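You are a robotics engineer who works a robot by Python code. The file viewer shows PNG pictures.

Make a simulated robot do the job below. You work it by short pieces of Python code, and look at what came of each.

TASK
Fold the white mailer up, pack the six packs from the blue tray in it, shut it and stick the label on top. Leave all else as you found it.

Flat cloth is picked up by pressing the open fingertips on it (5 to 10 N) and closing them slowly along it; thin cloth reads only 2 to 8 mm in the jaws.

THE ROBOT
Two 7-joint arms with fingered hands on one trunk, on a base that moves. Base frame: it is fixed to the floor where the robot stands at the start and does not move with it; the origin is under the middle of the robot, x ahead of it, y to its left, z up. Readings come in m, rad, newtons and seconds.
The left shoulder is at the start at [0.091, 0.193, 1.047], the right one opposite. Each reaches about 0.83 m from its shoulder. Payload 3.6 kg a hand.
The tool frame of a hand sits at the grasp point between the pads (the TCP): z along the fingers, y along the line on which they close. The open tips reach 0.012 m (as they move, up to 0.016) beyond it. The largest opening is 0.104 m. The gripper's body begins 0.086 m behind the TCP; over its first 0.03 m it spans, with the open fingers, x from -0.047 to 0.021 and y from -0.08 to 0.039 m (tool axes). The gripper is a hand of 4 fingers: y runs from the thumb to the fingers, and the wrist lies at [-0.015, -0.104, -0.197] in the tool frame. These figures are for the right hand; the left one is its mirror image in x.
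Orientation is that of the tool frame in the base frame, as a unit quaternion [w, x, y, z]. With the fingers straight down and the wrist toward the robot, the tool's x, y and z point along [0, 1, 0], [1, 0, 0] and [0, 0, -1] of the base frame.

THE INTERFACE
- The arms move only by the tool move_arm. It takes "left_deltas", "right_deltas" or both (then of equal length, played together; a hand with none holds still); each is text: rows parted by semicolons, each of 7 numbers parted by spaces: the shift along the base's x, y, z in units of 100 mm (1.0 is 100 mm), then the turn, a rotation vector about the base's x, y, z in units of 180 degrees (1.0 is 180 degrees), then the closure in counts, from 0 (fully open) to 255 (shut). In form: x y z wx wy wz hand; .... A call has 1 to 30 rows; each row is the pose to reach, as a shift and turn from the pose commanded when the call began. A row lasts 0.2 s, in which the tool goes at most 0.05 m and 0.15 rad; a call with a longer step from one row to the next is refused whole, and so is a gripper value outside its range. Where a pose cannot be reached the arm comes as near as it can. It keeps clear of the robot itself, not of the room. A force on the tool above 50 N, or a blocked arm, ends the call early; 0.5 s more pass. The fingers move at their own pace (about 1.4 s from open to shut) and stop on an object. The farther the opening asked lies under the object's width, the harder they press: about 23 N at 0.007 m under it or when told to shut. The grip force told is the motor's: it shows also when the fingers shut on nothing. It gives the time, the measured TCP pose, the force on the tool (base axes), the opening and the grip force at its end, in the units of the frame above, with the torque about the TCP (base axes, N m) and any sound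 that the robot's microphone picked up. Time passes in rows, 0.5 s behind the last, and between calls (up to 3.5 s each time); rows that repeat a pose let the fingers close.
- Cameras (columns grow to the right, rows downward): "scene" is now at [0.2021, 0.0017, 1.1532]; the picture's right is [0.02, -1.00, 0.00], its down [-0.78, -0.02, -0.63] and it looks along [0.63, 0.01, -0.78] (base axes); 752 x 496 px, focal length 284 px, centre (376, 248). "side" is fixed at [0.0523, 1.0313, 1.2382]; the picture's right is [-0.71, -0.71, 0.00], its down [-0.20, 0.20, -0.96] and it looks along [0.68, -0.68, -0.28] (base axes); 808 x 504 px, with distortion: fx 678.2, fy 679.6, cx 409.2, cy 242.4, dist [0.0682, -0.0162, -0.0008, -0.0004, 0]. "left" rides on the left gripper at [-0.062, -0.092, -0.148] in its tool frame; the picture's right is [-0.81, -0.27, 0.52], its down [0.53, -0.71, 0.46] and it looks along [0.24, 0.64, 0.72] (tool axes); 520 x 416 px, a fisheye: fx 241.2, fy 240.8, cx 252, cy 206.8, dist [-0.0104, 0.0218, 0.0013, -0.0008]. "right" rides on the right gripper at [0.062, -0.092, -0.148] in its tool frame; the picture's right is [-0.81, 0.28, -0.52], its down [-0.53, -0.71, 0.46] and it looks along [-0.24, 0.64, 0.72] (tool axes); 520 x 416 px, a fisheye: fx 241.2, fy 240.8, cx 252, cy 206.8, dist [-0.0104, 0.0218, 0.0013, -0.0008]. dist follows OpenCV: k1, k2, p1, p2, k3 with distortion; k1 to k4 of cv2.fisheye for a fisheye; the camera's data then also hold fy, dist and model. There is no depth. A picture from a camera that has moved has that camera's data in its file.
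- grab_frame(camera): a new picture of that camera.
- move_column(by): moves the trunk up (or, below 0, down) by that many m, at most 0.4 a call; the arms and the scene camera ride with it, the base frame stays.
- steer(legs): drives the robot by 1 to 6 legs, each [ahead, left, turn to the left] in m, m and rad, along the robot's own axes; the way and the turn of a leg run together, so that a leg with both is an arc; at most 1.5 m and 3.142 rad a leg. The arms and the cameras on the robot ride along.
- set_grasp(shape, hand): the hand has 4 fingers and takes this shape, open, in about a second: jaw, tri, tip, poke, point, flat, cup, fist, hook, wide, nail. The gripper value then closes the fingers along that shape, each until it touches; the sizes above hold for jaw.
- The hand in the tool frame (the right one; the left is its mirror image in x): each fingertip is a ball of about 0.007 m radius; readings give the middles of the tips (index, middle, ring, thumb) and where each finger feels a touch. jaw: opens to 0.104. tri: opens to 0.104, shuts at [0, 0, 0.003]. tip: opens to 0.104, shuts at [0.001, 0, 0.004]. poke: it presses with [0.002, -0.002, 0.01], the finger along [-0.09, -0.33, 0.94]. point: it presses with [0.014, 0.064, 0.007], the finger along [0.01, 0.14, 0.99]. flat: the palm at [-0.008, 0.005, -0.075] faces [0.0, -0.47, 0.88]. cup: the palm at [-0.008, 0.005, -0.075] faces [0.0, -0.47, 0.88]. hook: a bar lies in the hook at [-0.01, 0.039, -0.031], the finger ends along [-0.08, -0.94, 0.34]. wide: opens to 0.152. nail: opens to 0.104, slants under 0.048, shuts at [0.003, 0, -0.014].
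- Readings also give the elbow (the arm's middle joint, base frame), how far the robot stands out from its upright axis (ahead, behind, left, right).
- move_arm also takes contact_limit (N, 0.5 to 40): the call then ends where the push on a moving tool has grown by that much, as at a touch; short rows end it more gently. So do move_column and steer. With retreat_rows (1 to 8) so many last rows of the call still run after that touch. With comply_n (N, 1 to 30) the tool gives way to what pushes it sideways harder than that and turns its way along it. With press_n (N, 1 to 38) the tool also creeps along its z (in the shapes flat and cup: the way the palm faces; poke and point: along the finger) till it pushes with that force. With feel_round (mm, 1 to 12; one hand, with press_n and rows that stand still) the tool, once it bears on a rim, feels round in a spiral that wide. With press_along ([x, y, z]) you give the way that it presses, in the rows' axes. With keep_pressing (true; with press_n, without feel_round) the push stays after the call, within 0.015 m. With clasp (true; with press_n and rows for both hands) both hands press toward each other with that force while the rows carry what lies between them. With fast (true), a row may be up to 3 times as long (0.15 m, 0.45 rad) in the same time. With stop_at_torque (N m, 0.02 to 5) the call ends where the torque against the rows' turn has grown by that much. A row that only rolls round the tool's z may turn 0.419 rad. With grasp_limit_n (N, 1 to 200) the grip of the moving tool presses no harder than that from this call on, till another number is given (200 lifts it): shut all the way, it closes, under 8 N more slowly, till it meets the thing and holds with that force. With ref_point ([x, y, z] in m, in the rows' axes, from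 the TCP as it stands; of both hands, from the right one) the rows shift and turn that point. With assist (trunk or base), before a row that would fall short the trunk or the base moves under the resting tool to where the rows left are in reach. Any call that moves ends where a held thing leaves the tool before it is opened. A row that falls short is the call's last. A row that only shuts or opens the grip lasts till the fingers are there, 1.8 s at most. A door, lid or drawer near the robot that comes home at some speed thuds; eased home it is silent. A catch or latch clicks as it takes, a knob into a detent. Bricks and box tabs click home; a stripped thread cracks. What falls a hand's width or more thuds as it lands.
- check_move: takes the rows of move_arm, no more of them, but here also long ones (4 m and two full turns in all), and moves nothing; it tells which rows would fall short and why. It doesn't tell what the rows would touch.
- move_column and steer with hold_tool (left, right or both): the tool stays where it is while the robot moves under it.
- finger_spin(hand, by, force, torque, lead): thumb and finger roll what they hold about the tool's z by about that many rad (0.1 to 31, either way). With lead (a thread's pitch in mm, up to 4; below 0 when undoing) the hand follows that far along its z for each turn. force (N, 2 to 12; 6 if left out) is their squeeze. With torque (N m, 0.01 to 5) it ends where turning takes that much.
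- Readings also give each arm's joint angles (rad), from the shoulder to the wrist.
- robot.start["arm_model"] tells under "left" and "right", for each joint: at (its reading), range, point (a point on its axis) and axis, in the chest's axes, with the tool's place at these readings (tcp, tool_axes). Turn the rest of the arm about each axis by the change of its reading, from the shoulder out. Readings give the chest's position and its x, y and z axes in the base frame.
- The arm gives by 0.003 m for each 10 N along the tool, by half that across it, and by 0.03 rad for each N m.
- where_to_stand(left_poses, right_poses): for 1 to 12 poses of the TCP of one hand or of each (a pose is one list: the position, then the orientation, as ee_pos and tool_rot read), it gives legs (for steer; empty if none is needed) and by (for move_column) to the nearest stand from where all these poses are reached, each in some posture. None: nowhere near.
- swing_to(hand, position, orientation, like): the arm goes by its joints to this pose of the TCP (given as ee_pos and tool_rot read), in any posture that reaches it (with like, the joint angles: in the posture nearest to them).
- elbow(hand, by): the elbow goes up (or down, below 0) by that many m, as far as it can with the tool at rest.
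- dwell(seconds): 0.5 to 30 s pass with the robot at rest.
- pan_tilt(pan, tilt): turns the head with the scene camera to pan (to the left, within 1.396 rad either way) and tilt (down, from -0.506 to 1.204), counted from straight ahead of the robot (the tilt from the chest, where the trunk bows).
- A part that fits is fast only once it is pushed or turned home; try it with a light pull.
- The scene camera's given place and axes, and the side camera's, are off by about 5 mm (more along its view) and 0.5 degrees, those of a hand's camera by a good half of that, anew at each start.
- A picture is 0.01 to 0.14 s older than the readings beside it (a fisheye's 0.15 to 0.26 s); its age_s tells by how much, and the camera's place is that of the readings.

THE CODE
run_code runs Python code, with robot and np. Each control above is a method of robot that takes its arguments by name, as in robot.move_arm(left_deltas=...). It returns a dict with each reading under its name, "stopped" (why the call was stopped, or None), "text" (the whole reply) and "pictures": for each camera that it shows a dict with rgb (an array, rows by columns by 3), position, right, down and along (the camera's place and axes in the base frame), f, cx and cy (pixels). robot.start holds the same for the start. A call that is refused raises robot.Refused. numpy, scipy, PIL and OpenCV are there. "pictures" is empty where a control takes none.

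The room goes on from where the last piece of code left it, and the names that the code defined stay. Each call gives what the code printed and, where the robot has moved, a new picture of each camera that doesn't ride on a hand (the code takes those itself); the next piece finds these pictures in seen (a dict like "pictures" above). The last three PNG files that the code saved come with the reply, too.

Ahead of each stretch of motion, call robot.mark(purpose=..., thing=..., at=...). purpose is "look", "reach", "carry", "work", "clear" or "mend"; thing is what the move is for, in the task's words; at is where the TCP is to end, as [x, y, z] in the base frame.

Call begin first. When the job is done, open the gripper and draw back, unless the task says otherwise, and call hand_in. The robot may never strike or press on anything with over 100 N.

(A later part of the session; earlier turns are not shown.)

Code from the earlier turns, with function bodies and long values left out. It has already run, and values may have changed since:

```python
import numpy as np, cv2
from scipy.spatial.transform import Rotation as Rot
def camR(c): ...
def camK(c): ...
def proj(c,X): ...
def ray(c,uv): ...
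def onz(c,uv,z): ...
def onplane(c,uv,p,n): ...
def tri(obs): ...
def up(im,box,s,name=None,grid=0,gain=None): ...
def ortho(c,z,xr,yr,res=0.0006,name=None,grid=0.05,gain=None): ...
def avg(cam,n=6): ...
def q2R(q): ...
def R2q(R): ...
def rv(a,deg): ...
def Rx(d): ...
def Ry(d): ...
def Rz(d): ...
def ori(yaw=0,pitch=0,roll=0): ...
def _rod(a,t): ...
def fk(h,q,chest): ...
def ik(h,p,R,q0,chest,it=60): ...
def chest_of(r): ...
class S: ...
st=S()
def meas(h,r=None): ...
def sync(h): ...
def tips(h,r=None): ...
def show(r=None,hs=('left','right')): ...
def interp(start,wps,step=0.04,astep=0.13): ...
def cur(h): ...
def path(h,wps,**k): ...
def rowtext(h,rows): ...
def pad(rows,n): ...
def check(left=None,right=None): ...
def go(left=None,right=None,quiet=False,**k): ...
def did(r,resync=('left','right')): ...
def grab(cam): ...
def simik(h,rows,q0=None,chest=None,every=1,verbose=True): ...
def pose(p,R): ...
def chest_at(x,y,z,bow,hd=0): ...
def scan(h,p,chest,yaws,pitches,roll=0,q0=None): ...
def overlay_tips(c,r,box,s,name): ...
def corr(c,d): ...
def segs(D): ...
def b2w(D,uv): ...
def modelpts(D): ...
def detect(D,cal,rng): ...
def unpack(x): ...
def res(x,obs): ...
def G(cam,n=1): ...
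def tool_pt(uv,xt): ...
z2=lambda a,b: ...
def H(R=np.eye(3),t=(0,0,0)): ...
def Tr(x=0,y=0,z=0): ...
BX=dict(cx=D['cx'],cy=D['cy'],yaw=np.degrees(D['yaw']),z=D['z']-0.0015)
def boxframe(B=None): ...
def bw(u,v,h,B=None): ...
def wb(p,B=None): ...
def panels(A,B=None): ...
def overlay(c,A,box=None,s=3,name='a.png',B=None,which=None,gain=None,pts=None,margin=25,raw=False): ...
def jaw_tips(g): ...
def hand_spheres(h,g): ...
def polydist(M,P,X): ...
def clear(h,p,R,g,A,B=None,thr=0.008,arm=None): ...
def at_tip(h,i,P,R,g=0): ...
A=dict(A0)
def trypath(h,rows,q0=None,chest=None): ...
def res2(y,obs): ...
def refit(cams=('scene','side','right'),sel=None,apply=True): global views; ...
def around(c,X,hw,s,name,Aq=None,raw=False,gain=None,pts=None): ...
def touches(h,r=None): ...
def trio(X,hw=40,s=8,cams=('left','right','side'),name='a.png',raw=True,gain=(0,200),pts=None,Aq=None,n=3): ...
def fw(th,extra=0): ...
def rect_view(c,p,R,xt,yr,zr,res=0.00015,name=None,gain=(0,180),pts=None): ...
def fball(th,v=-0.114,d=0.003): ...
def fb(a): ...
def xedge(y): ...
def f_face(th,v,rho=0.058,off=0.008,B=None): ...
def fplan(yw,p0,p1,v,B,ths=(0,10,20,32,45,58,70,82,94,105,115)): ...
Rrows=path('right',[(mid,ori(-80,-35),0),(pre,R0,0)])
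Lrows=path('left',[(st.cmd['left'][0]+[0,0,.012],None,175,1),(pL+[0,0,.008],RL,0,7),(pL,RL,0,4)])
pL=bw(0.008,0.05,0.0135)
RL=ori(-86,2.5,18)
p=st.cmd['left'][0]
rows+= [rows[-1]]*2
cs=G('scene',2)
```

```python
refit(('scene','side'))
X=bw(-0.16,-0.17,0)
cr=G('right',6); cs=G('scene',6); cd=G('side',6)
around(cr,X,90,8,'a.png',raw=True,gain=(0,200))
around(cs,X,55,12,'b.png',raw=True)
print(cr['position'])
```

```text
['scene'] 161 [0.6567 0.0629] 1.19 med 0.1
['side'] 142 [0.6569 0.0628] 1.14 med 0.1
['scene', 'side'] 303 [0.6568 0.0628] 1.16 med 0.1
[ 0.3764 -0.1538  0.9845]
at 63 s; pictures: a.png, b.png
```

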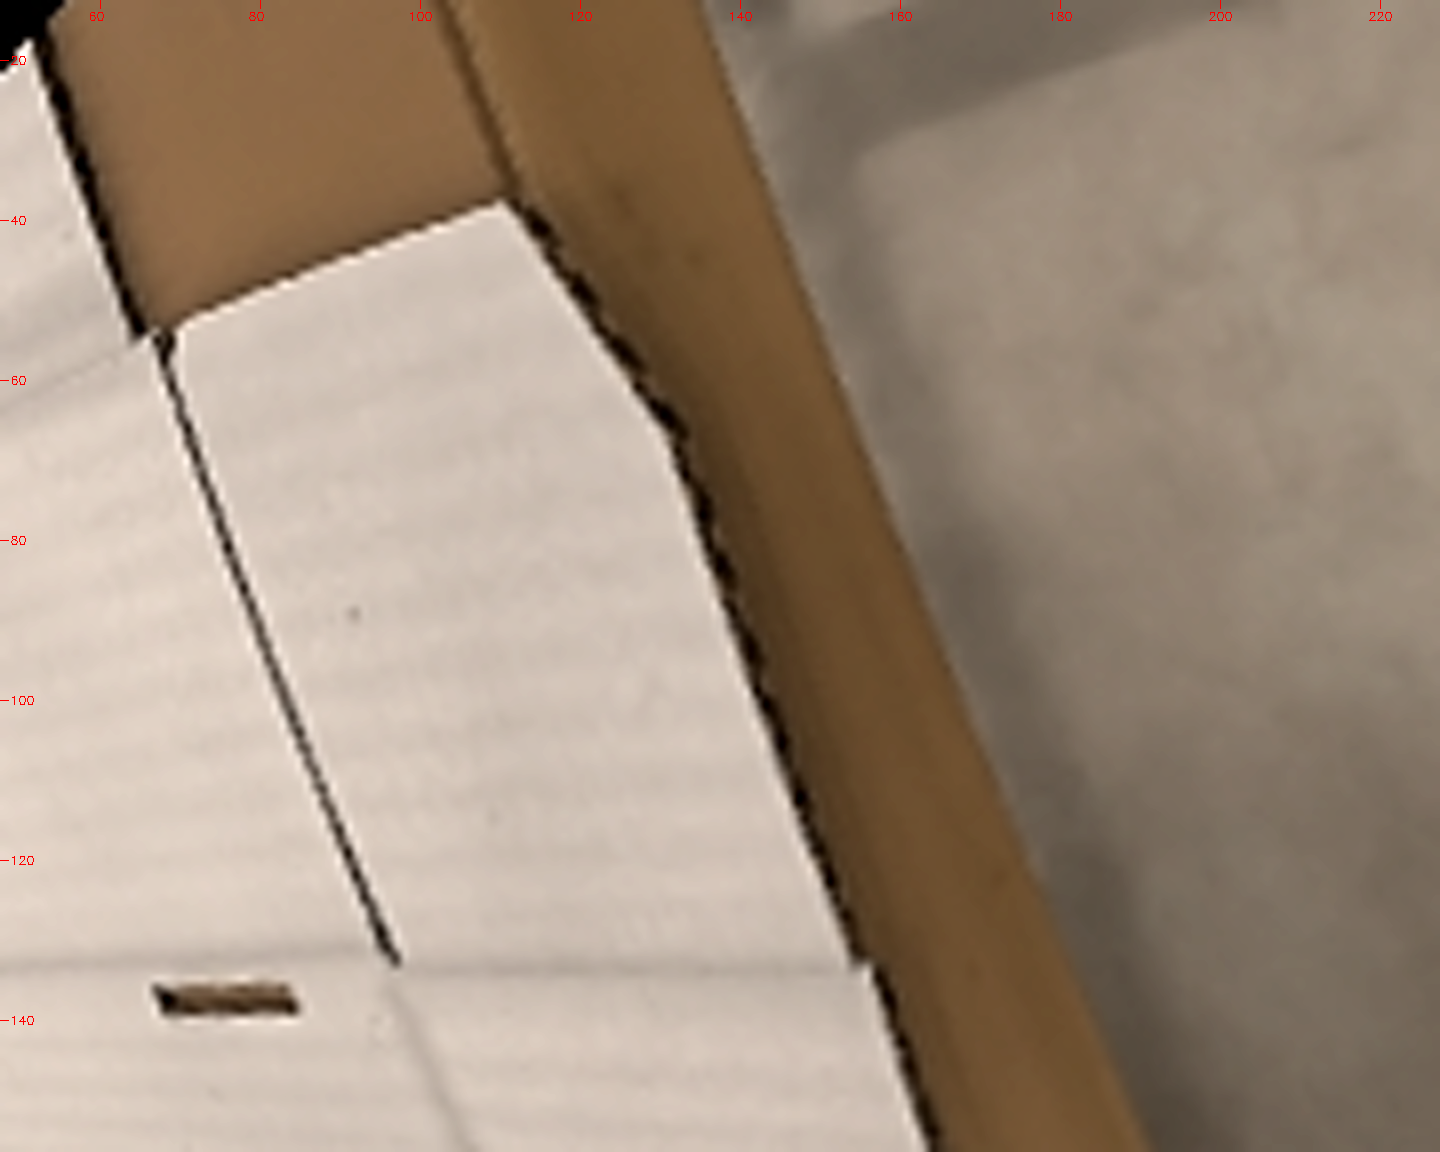

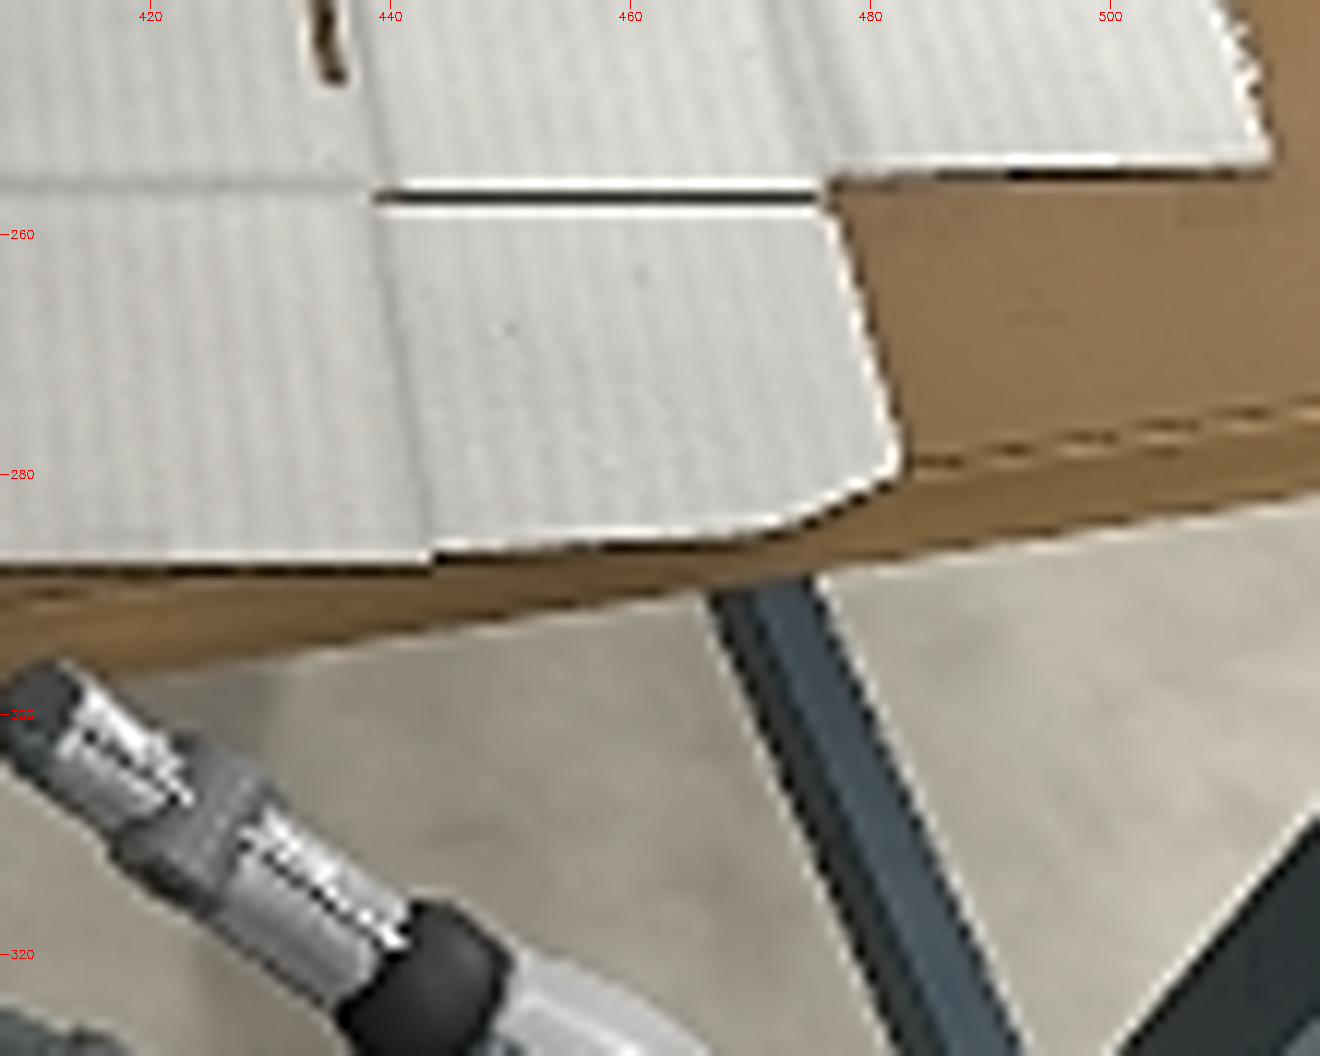

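```python
def xedge(y): return 0.483-0.2085*y
RL=ori(-80,0,0); pL=bw(0.0,0.045,0.0175)
Lrows=path('left',[(st.cmd['left'][0]+[0.008,0,.014],ori(-85,1,13),40,2),(pL+[0,0,.008],RL,190,7),(pL,RL,190,2)])
RR=ori(-140,-98)
pa=at_tip('right',0,[xedge(-0.118)-0.014,-0.118,0.834],RR)
Rrows=path('right',[(pa+[-0.02,0.01,0],RR,0),(pa,RR,0,2)])
seq=[[xedge(-0.118)-0.0065,-0.118,0.834],[xedge(-0.118)-0.006,-0.118,0.85],[0.509,-0.114,0.860],[0.511,-0.085,0.860],[0.511,-0.04,0.861]]
ins=[(at_tip('right',0,q,RR),RR,0) for q in seq]
arc=fplan(-135,-95,-55,-0.08,BX,ths=(25,36,48,60,72,84,95,105,115))
m,o=trypath('right',Rrows+ins+arc); print(m)
t=robot.check_move(right_deltas=rowtext('right',Rrows+ins+arc))['text'].split('\n')[0]; print(t)
print(pa+jaw_tips(0)@RR.T)
if 'fall short' not in t:
    robot.mark(purpose='mend',thing='front wall of the mailer',at=[float(v) for v in pa])
    go(Lrows,Rrows,quiet=True)
    go(left=[cur('left')]*5,press_n=18,keep_pressing=True)
    robot.mark(purpose='reach',thing='front wall of the mailer',at=[float(v) for v in pa+[0.008,0,0]])
    go(right=path('right',[(pa+[0.013,0.002,0],None,None,7)]),contact_limit=1.5)
    print(tips('right'),touches('right'))
```

```text
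err 0.000 0.1 margin [1.22 0.87 1.65 0.21 0.14 0.33 2.73] elb [ 0.35 -0.26  1.07]
every row is in reach
[[ 0.4936 -0.118   0.834 ]
 [ 0.4835 -0.105   0.834 ]
 [ 0.4688 -0.0937  0.8329]
 [ 0.4761 -0.1242  0.9503]]
t 69.6 stopped: None
  left p [0.6491 0.1077 0.8654] F [0.1, 1.8, 19.3] T [0.04, 0.11, 0.03] w 0.0262 gf 0.1 q [1.44, 0.283, -0.948, 0.841, 1.478, -1.225, -1.1]
  extra {'left_mean force': [-0.58, 0.75, 15.87], 'left_still pressing with': 18, 'left_touch': [[-0.0092, 0.02, 0.0124], [0.0135, 0.0185, 0.0125], None, [-0.0047, -0.0245, 0.0124]], 'right_mean force': [0.24, 0.02, -0.06], "left joints allow a turn about the tool's z of": [0.175, -2.793]}
t 72.1 stopped: stopped in row 7 (right hand): the force on the tool changed by as much as was asked; the commanded pose now lies on the row's line, as far along as the tool got
  right p [ 0.4908 -0.1185  0.8925] F [-0.2, -0.1, 0.5] T [0.02, 0.02, -0.01] w 0.0965 gf 0.0 q [0.255, 1.077, -0.538, 2.089, -2.482, 0.246, 0.127]
  extra {'left_still pressing with': 18, 'left_touch': [[-0.01, 0.0219, 0.0121], [0.0132, 0.0185, 0.0113], None, [-0.0044, -0.0257, 0.0119]], 'right_touch': [[0.0097, 0.0632, 0.0077], None, None, None], "right joints allow a turn about the tool's z of": [0.175, -3.316], 'stopped in row 7 (right hand)': "the force on the tool changed by as much as was asked; the commanded pose now lies on the row's line, as far along as the tool got"}
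[[ 0.5026 -0.1155  0.8346]
 [ 0.4925 -0.1013  0.8345]
 [ 0.4804 -0.0908  0.8341]
 [ 0.4855 -0.1226  0.9517]] {'index': (array([-0.1506, -0.1753, -0.021 ]), array([ 0.0072,  0.    , -0.0035]))}
at 72 s; pictures: scene, side
```

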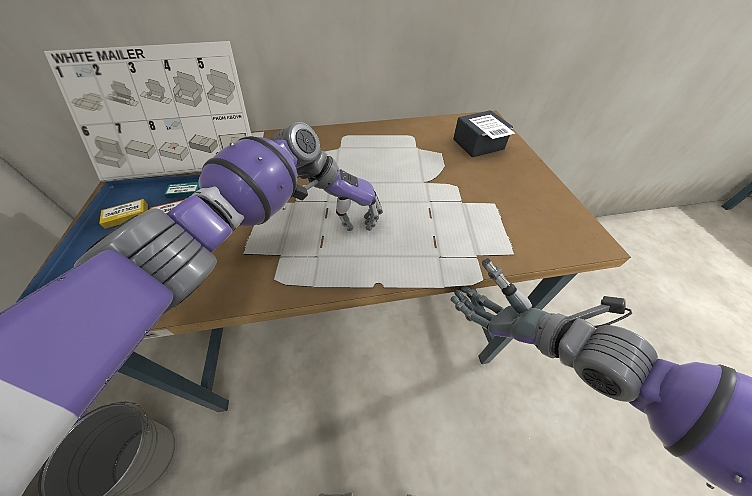

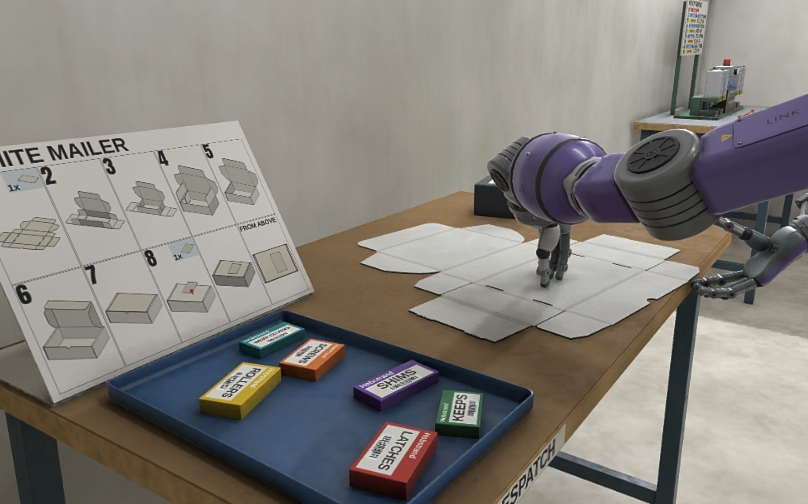

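```python
p=st.cmd['right'][0]; Rr=st.cmd['right'][1]
robot.mark(purpose='work',thing='front wall of the mailer',at=[float(v) for v in p+[0.016,0.006,0.026]])
wp=[[0.0015,-0.001,0.007],[0.002,-0.001,0.013],[0.0025,-0.001,0.019],[0.005,0,0.024],[0.010,0.003,0.0265],[0.016,0.006,0.027]]
rows=[(p+d,Rr,0) for d in wp]
go(right=rows+[rows[-1]]*2)
print(wb(tips('right')),touches('right'))
trio(tips('right')[0],hw=[110,60,60],s=[3,5,5],cams=('right','scene','side'),n=1,gain=None)
```

```text
t 75.2 stopped: None
  right p [ 0.4974 -0.1192  0.9135] F [-19.3, -10.9, 1.1] T [-0.75, 1.35, -0.12] w 0.0987 gf 0.1 q [0.305, 1.108, -0.51, 2.161, -2.428, 0.386, 0.162]
  extra {'left_mean force': [0.08, 2.02, 16.13], 'left_still pressing with': 18, 'left_touch': [[-0.0102, 0.0223, 0.0115], [0.01, 0.0177, 0.0115], None, [-0.0028, -0.0233, 0.0118]], 'right_mean force': [-19.66, -10.48, 1.0], 'right_touch': [[0.0078, 0.0683, 0.0052], [-0.0086, 0.0541, 0.0072], None, None], "right joints allow a turn about the tool's z of": [0.175, -3.316]}
[[-0.1551 -0.1782  0.0004]
 [-0.1629 -0.1637  0.0023]
 [-0.1759 -0.1521  0.0031]
 [-0.1654 -0.1813  0.1209]] {'index': (array([-0.1501, -0.1774, -0.0062]), array([ 0.0049,  0.0009, -0.0066])), 'middle': (array([-0.1597, -0.1642,  0.0083]), array([ 0.0032, -0.0004,  0.006 ]))}
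at 75 s; pictures: scene, side, a.png
```

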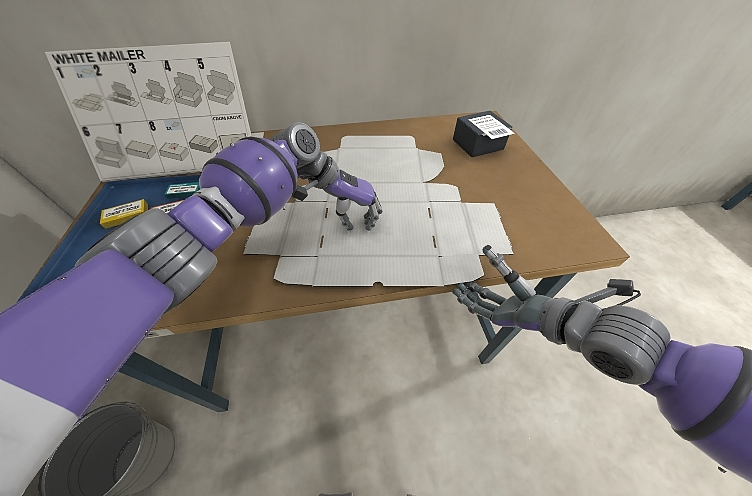

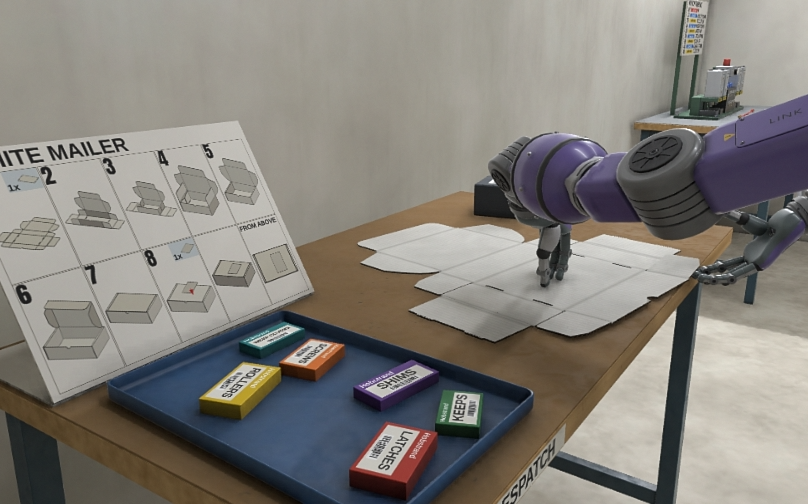

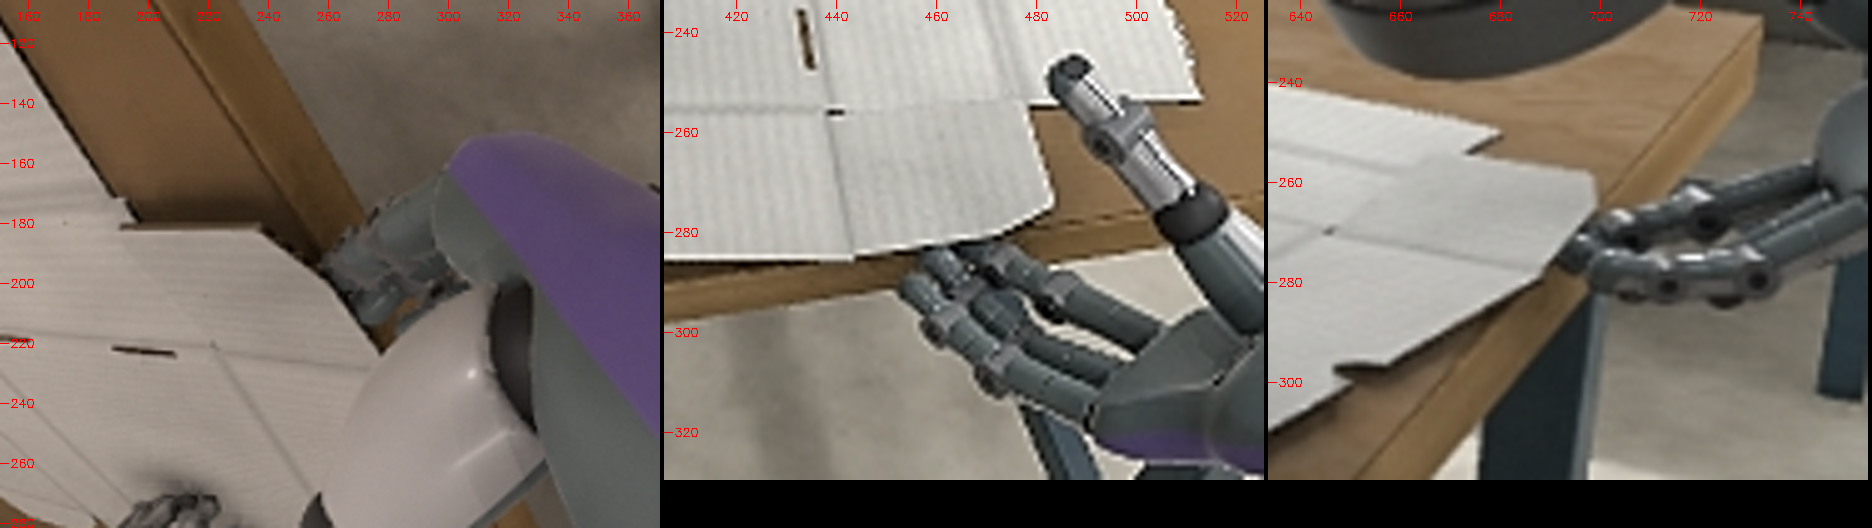

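```python
p=st.cmd['right'][0]
robot.mark(purpose='mend',thing='front wall of the mailer',at=[float(v) for v in p+[-0.006,-0.003,0.005]])
rows=[(p+d,Rr,0) for d in ([-0.004,-0.002,0.002],[-0.007,-0.0035,0.005])]
go(right=rows+[rows[-1]]*2)
print(wb(tips('right')),touches('right'))
trio(tips('right')[0],hw=[110,60,60],s=[3,5,5],cams=('right','scene','side'),n=1,gain=None)
```

```text
t 76.7 stopped: None
  right p [ 0.5014 -0.1168  0.9219] F [-0.1, -0.5, -1.6] T [-0.07, 0.04, 0.02] w 0.0977 gf 0.0 q [0.276, 1.101, -0.485, 2.161, -2.449, 0.328, 0.155]
  extra {'left_mean force': [-2.6, 1.46, 19.08], 'left_still pressing with': 18, 'left_touch': [[-0.0105, 0.0202, 0.0125], [0.0118, 0.0175, 0.012], None, [-0.0042, -0.024, 0.0119]], 'right_mean force': [-0.92, -0.21, -1.39], 'right_touch': [[0.0065, 0.0477, 0.0078], [-0.013, 0.0537, 0.0066], None, None], "right joints allow a turn about the tool's z of": [0.175, -3.316]}
[[-0.145  -0.1745  0.0177]
 [-0.1564 -0.1599  0.012 ]
 [-0.1691 -0.1486  0.0115]
 [-0.1642 -0.1803  0.1291]] {'index': (array([-0.1438, -0.1726,  0.0237]), array([0.0011, 0.0018, 0.006 ])), 'middle': (array([-0.1564, -0.1577,  0.0176]), array([0.    , 0.0022, 0.0055]))}
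at 77 s; pictures: scene, side, a.png
```

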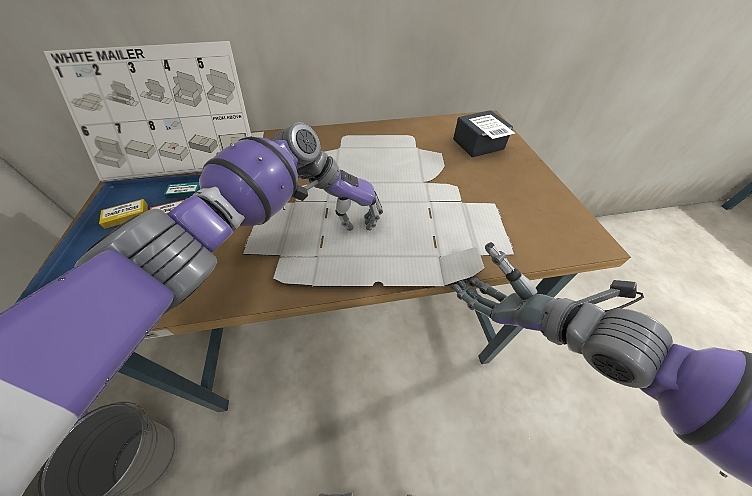

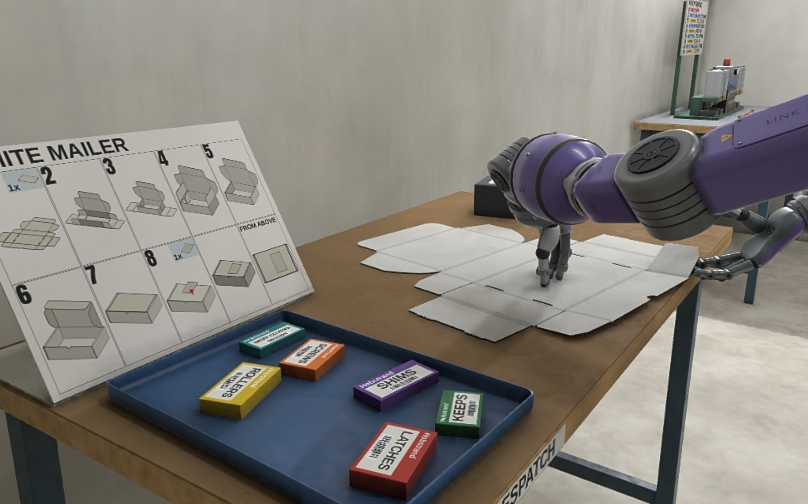

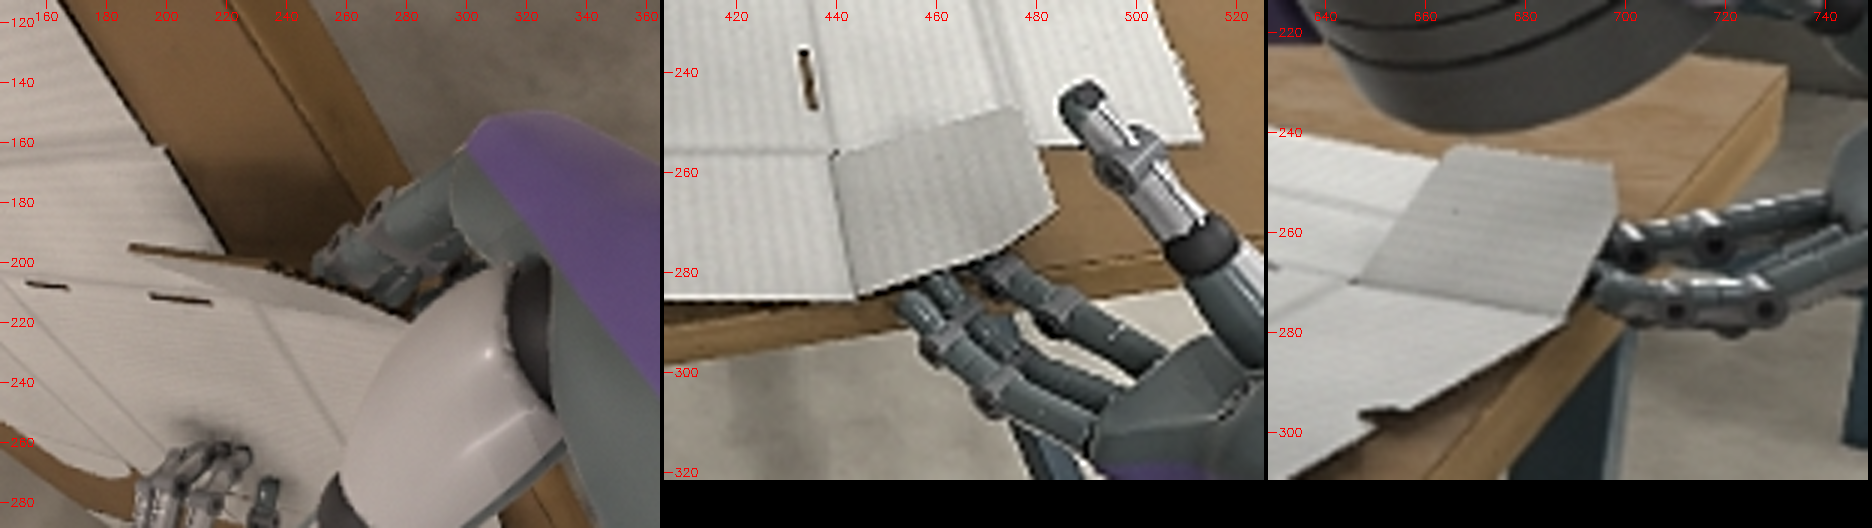

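```python
p=st.cmd['right'][0]; Bx=Rz(BX['yaw'])
ins=[(p+Bx@d,Rr,0) for d in ([0.002,0.012,-0.003],[0.003,0.028,-0.004],[0.004,0.046,-0.004],[0.005,0.066,-0.003],[0.005,0.085,0.001])]
def frow(th,v=-0.08,rho=0.057):
    R=ori(-140,-98+43*min(1,max(0,th-20)/80)); return (at_tip('right',0,f_face(th,v,rho),R),R,0)
arc=interp(ins[-1],[frow(a) for a in (28,38,49,60,71)])
m,o=trypath('right',ins+arc+interp(arc[-1],[frow(a) for a in (82,94,106)])); print(m,len(arc))
for th in (28,49,71,94,106): p_,R_,_=frow(th); print(th,clear('right',p_,R_,0,{**A,'f':th,'efr':15},thr=0.002))
t=robot.check_move(right_deltas=rowtext('right',ins+arc))['text'].split('\n')[0]; print(t)
if 'fall short' not in t:
    robot.mark(purpose='work',thing='front wall of the mailer',at=[float(v) for v in arc[-1][0]])
    go(right=ins+arc+[arc[-1]]*3)
    print(wb(tips('right')),touches('right'))
    Pa={c:G(c) for c in ('scene','side','right','left')}
    A.update(f=70,efr=12)
    overlay(Pa['scene'],A,None,5,'a.png',which=['floor','f','efl','efr'])
    overlay(Pa['side'],A,None,6,'b.png',which=['floor','f','efl','efr'])
```

```text
err 0.000 0.0 margin [1.41 0.84 1.74 0.25 0.27 0.3  2.76] elb [ 0.34 -0.25  1.05] 5
28 index/f:-0
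49 index/f:-0
71 index/f:-0
94 index/f:-0
106 index/f:-0
every row is in reach
t 78.0 stopped: stopped in row 3 (left hand): the held thing left the tool; the commanded pose is now the measured one
  right p [ 0.5028 -0.1014  0.9182] F [-0.1, -0.4, -2.5] T [-0.07, 0.05, 0.01] w 0.0977 gf 0.0 q [0.295, 1.028, -0.492, 2.162, -2.477, 0.394, 0.136]
  extra {'left_still pressing with': 18, 'left_touch': [[-0.009, 0.0157, 0.0107], [0.0101, 0.0159, 0.0107], None, [-0.005, -0.0173, 0.0102]], 'right_touch': [None, [-0.0127, 0.0553, 0.0062], None, None], "right joints allow a turn about the tool's z of": [0.175, -3.316], 'stopped in row 3 (left hand)': 'the held thing left the tool; the commanded pose is now the measured one'}
[[-0.1454 -0.1594  0.01  ]
 [-0.1552 -0.1459  0.0074]
 [-0.1687 -0.1342  0.0067]
 [-0.1625 -0.1648  0.1254]] {'middle': (array([-0.1547, -0.1429,  0.0122]), array([0.0004, 0.003 , 0.0047]))}
at 81 s; pictures: scene, side, a.png, b.png
```

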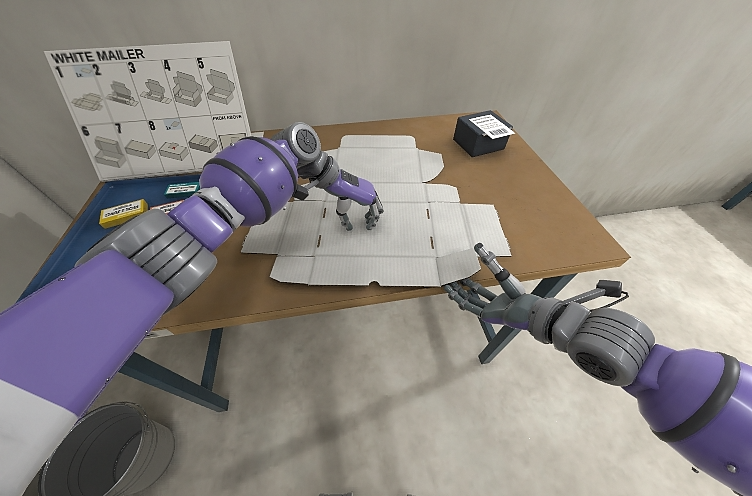

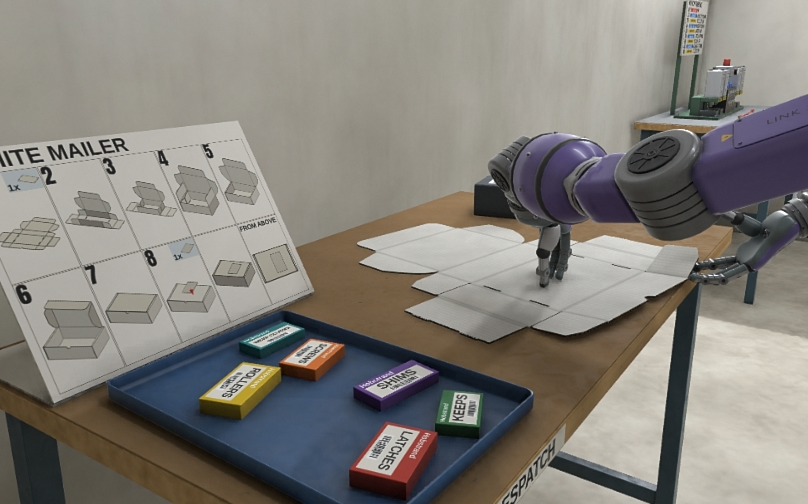

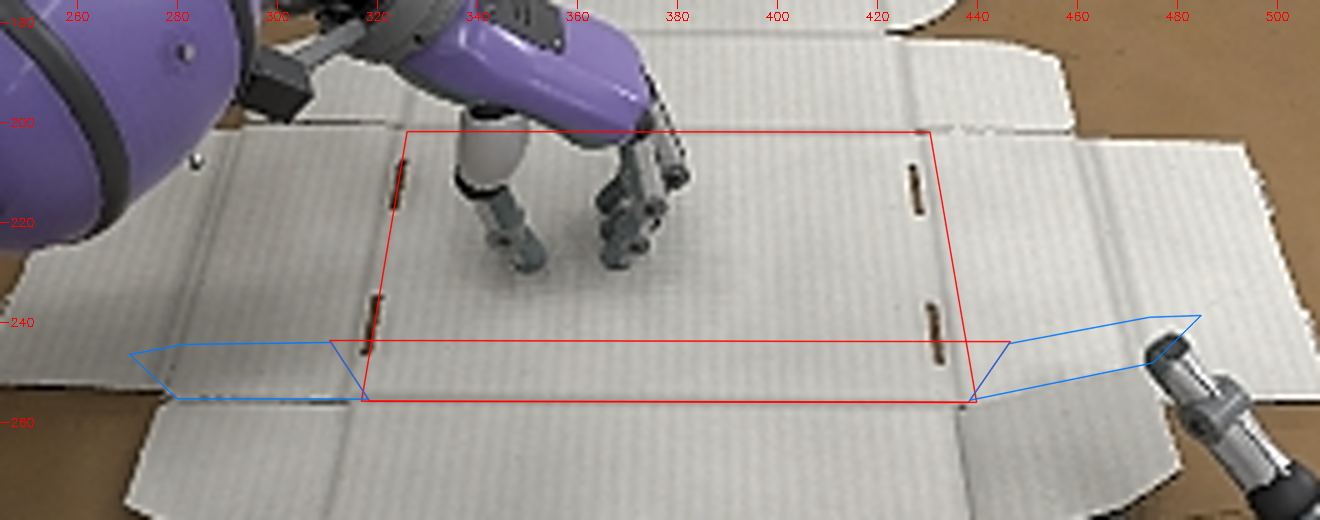

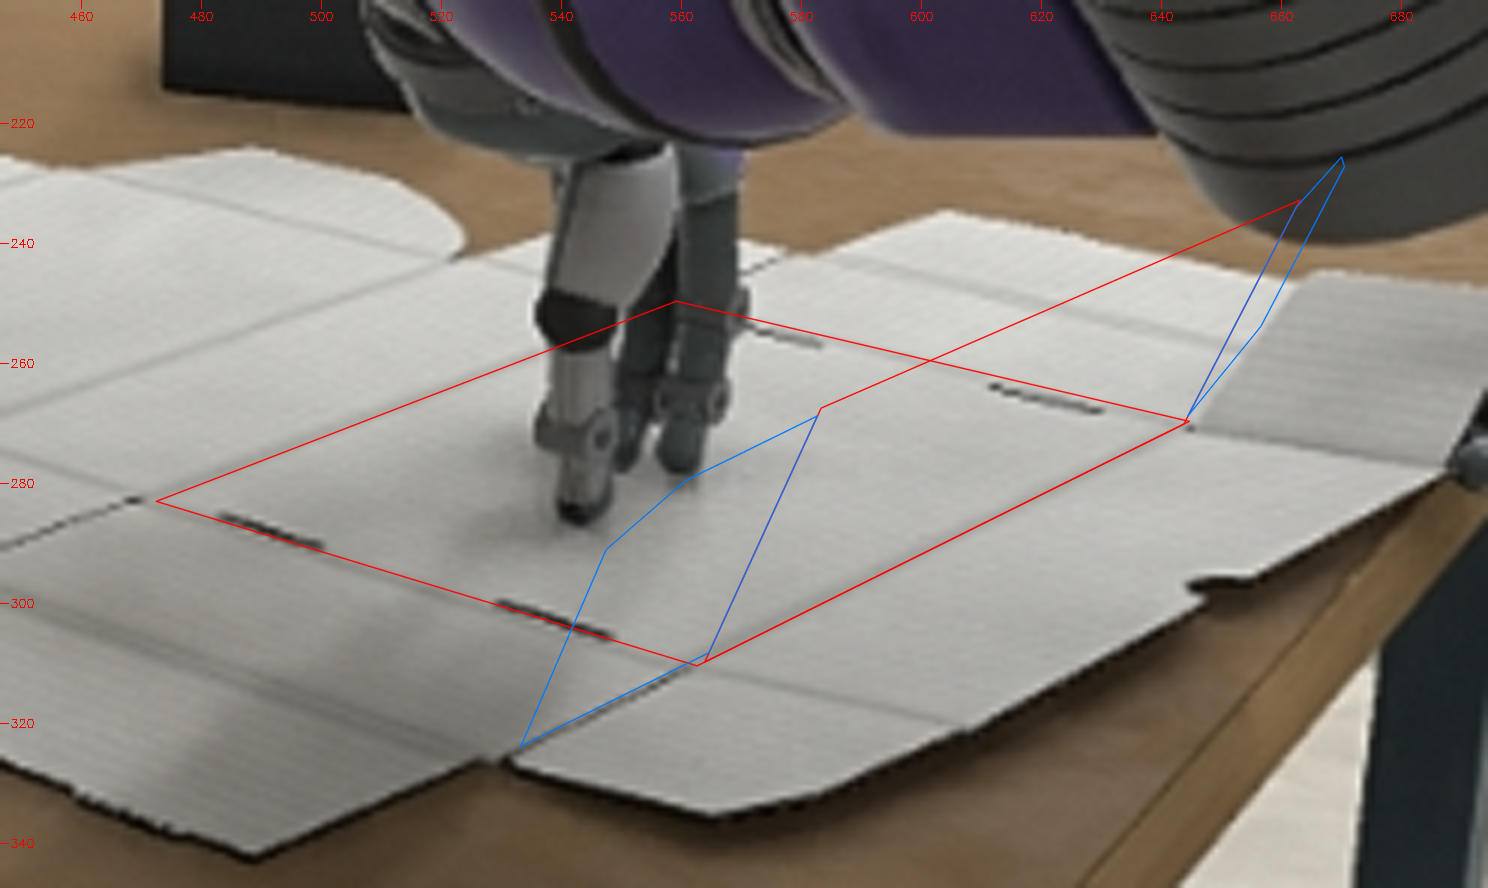

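```python
BX['cy']+=0.005
refit(('scene','side'),sel=lambda p:p[0]>-0.088)
T=tips('right'); print(wb(T))
Bx=Rz(BX['yaw'])
R1=ori(-124,-97); tm=np.array(st.r['right_fingertips'][1])
m0=wb(T[1]); 
ins=[(bw(-0.1545,m0[1]+0.001,0.0085)-Rot.from_rotvec(0.5*Rot.from_matrix(R1@Rr.T).as_rotvec()).as_matrix()@Rr@tm,Rot.from_rotvec(0.5*Rot.from_matrix(R1@Rr.T).as_rotvec()).as_matrix()@Rr,0)]
ins+=[(bw(u,v,h)-R1@tm,R1,0) for u,v,h in [(-0.1535,m0[1]+0.004,0.0085),(-0.153,-0.135,0.009),(-0.152,-0.122,0.010),(-0.151,-0.105,0.012)]]
for p_,R_,_ in ins: print(wb(p_+np.array(st.r['right_fingertips'])[:3]@R_.T).round(4).tolist())
def frow(th,v=-0.095,rho=0.056):
    R=ori(-124-10*min(1,max(0,th-20)/50),-97+42*min(1,max(0,th-20)/80)); return (at_tip('right',0,f_face(th,v,rho),R),R,0)
arc=interp(ins[-1],[frow(28,-0.10)]+[frow(a) for a in (38,49,60,71)])
t=robot.check_move(right_deltas=rowtext('right',ins+arc))['text'].split('\n')[0]; print(t)
if 'fall short' not in t:
    robot.mark(purpose='work',thing='front wall of the mailer',at=[float(v) for v in arc[-1][0]])
    go(right=ins+arc+[arc[-1]]*3)
    print(wb(tips('right')),touches('right'))
    Pa={c:G(c) for c in ('scene','side')}
    overlay(Pa['scene'],A,None,5,'a.png',which=['floor','f','efl','efr'])
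    overlay(Pa['side'],A,None,6,'b.png',which=['floor','f','efl','efr'])
```

```text
['scene'] 130 [0.657  0.0688] 0.35 med 0.1
['side'] 143 [0.6566 0.0685] 0.33 med 0.1
['scene', 'side'] 273 [0.6568 0.0687] 0.35 med 0.1
[[-0.1431 -0.1674  0.01  ]
 [-0.1531 -0.154   0.0074]
 [-0.1668 -0.1425  0.0067]
 [-0.1601 -0.173   0.1254]]
[[-0.1428, -0.1649, 0.011], [-0.1545, -0.153, 0.0085], [-0.1696, -0.1434, 0.0078]]
[[-0.1402, -0.1601, 0.011], [-0.1535, -0.15, 0.0085], [-0.1698, -0.1426, 0.0079]]
[[-0.1397, -0.1452, 0.0115], [-0.153, -0.135, 0.009], [-0.1693, -0.1277, 0.0084]]
[[-0.1387, -0.1322, 0.0125], [-0.152, -0.122, 0.01], [-0.1683, -0.1147, 0.0094]]
[[-0.1377, -0.1152, 0.0145], [-0.151, -0.105, 0.012], [-0.1673, -0.0977, 0.0114]]
every row is in reach
t 89.8 stopped: None
  right p [ 0.5494 -0.0096  0.9569] F [-3.3, -0.1, -2.9] T [-0.01, 0.19, -0.07] w 0.0977 gf 0.0 q [1.171, 0.785, -0.972, 2.101, -2.206, 1.26, 0.291]
  extra {'left_mean force': [1.37, 0.17, 17.8], 'left_still pressing with': 18, 'left_touch': [[-0.0102, 0.0201, 0.0125], [0.0106, 0.0176, 0.0121], None, [-0.0035, -0.0213, 0.0119]], 'right_mean force': [-4.3, -1.2, -4.16], 'right_touch': [[0.009, 0.0522, 0.0071], None, None, None], "right joints allow a turn about the tool's z of": [4.712, -0.698]}
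[[-0.1144 -0.0923  0.052 ]
 [-0.1271 -0.0816  0.0489]
 [-0.1426 -0.0725  0.0487]
 [-0.0923 -0.0619  0.1602]] {'index': (array([-0.1095, -0.092 ,  0.0534]), array([0.0049, 0.0003, 0.0014]))}
at 91 s; pictures: scene, side, a.png, b.png
```

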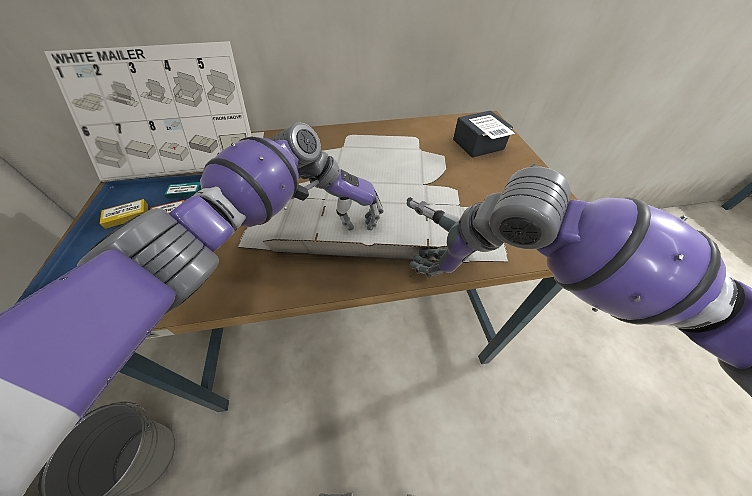

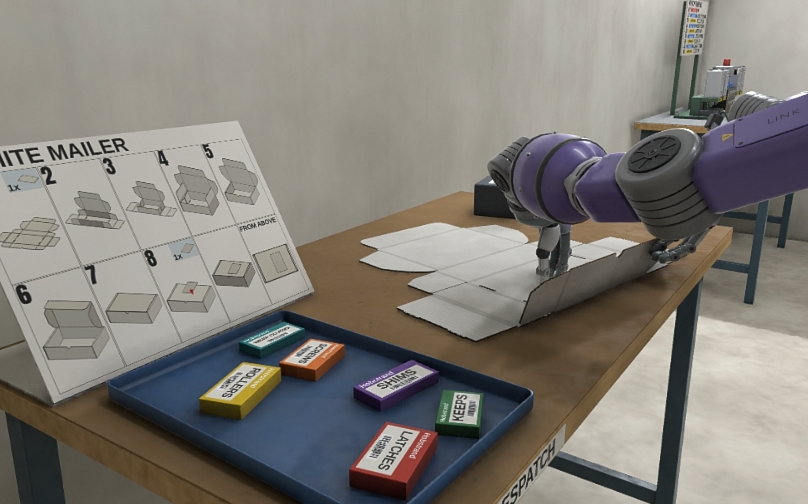

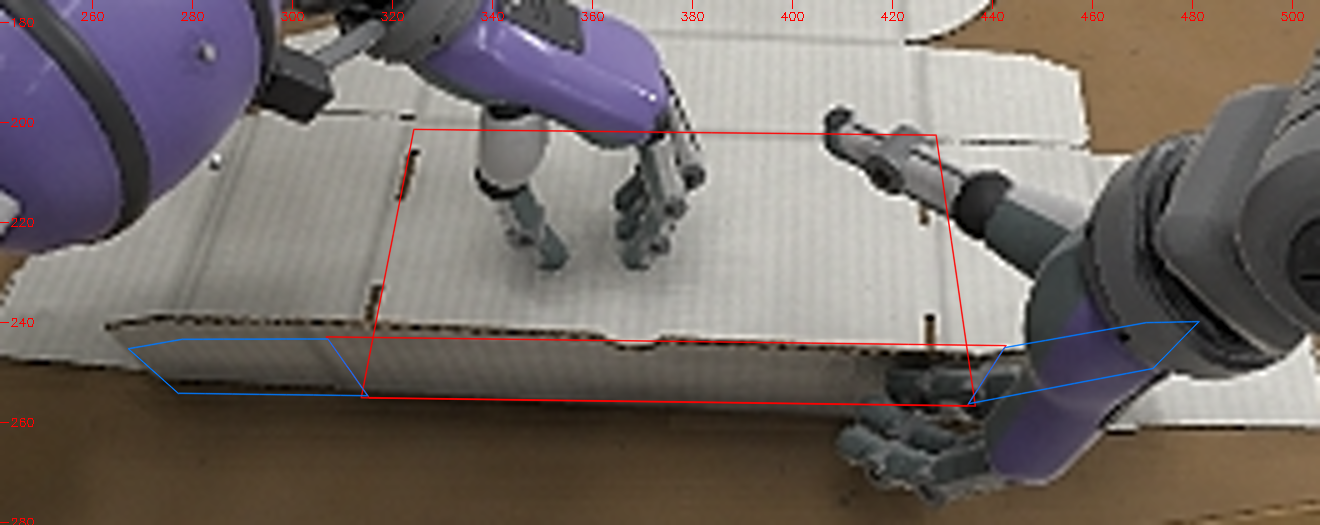

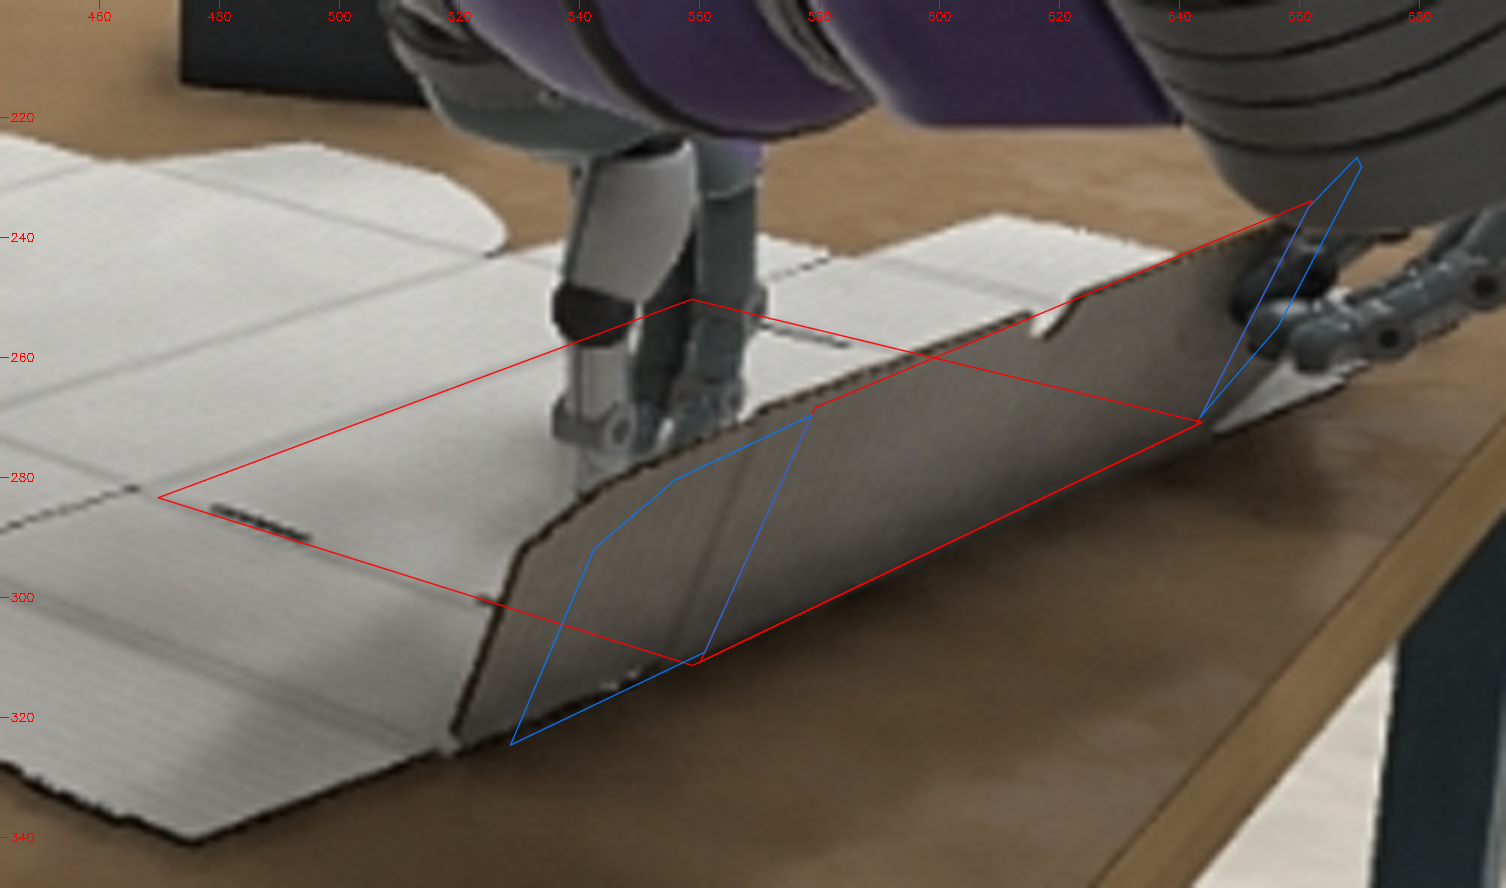

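```python
BX.update(cy=0.071,yaw=-2.0,cx=0.657)
refit(('scene','side'),sel=lambda p:p[0]>-0.07)
cl=G('left'); A.update(f=70,efr=12)
overlay(cl,A,(100,0,520,330),3.5,'a.png',which=['floor','f','efl','efr','sr'],pts=tips('right'))
overlay(G('side'),A,None,6,'b.png',which=['floor','f','efl','efr'])
print(wb(tips('left')),wb(tips('right')))
```

```text
['scene'] 92 [0.6566 0.0756] -2.55 med 0.1
['side'] 108 [0.6565 0.0747] -2.51 med 0.1
['scene', 'side'] 200 [0.6566 0.0754] -2.57 med 0.1
[[-0.0081  0.0107  0.0086]
 [ 0.0086  0.0147  0.0083]
 [ 0.0239  0.0173  0.0106]
 [-0.0115  0.0493  0.0092]] [[-0.109  -0.1046  0.052 ]
 [-0.1222 -0.0946  0.0489]
 [-0.1382 -0.0863  0.0487]
 [-0.0885 -0.0732  0.1602]]
at 91 s; pictures: a.png, b.png
```

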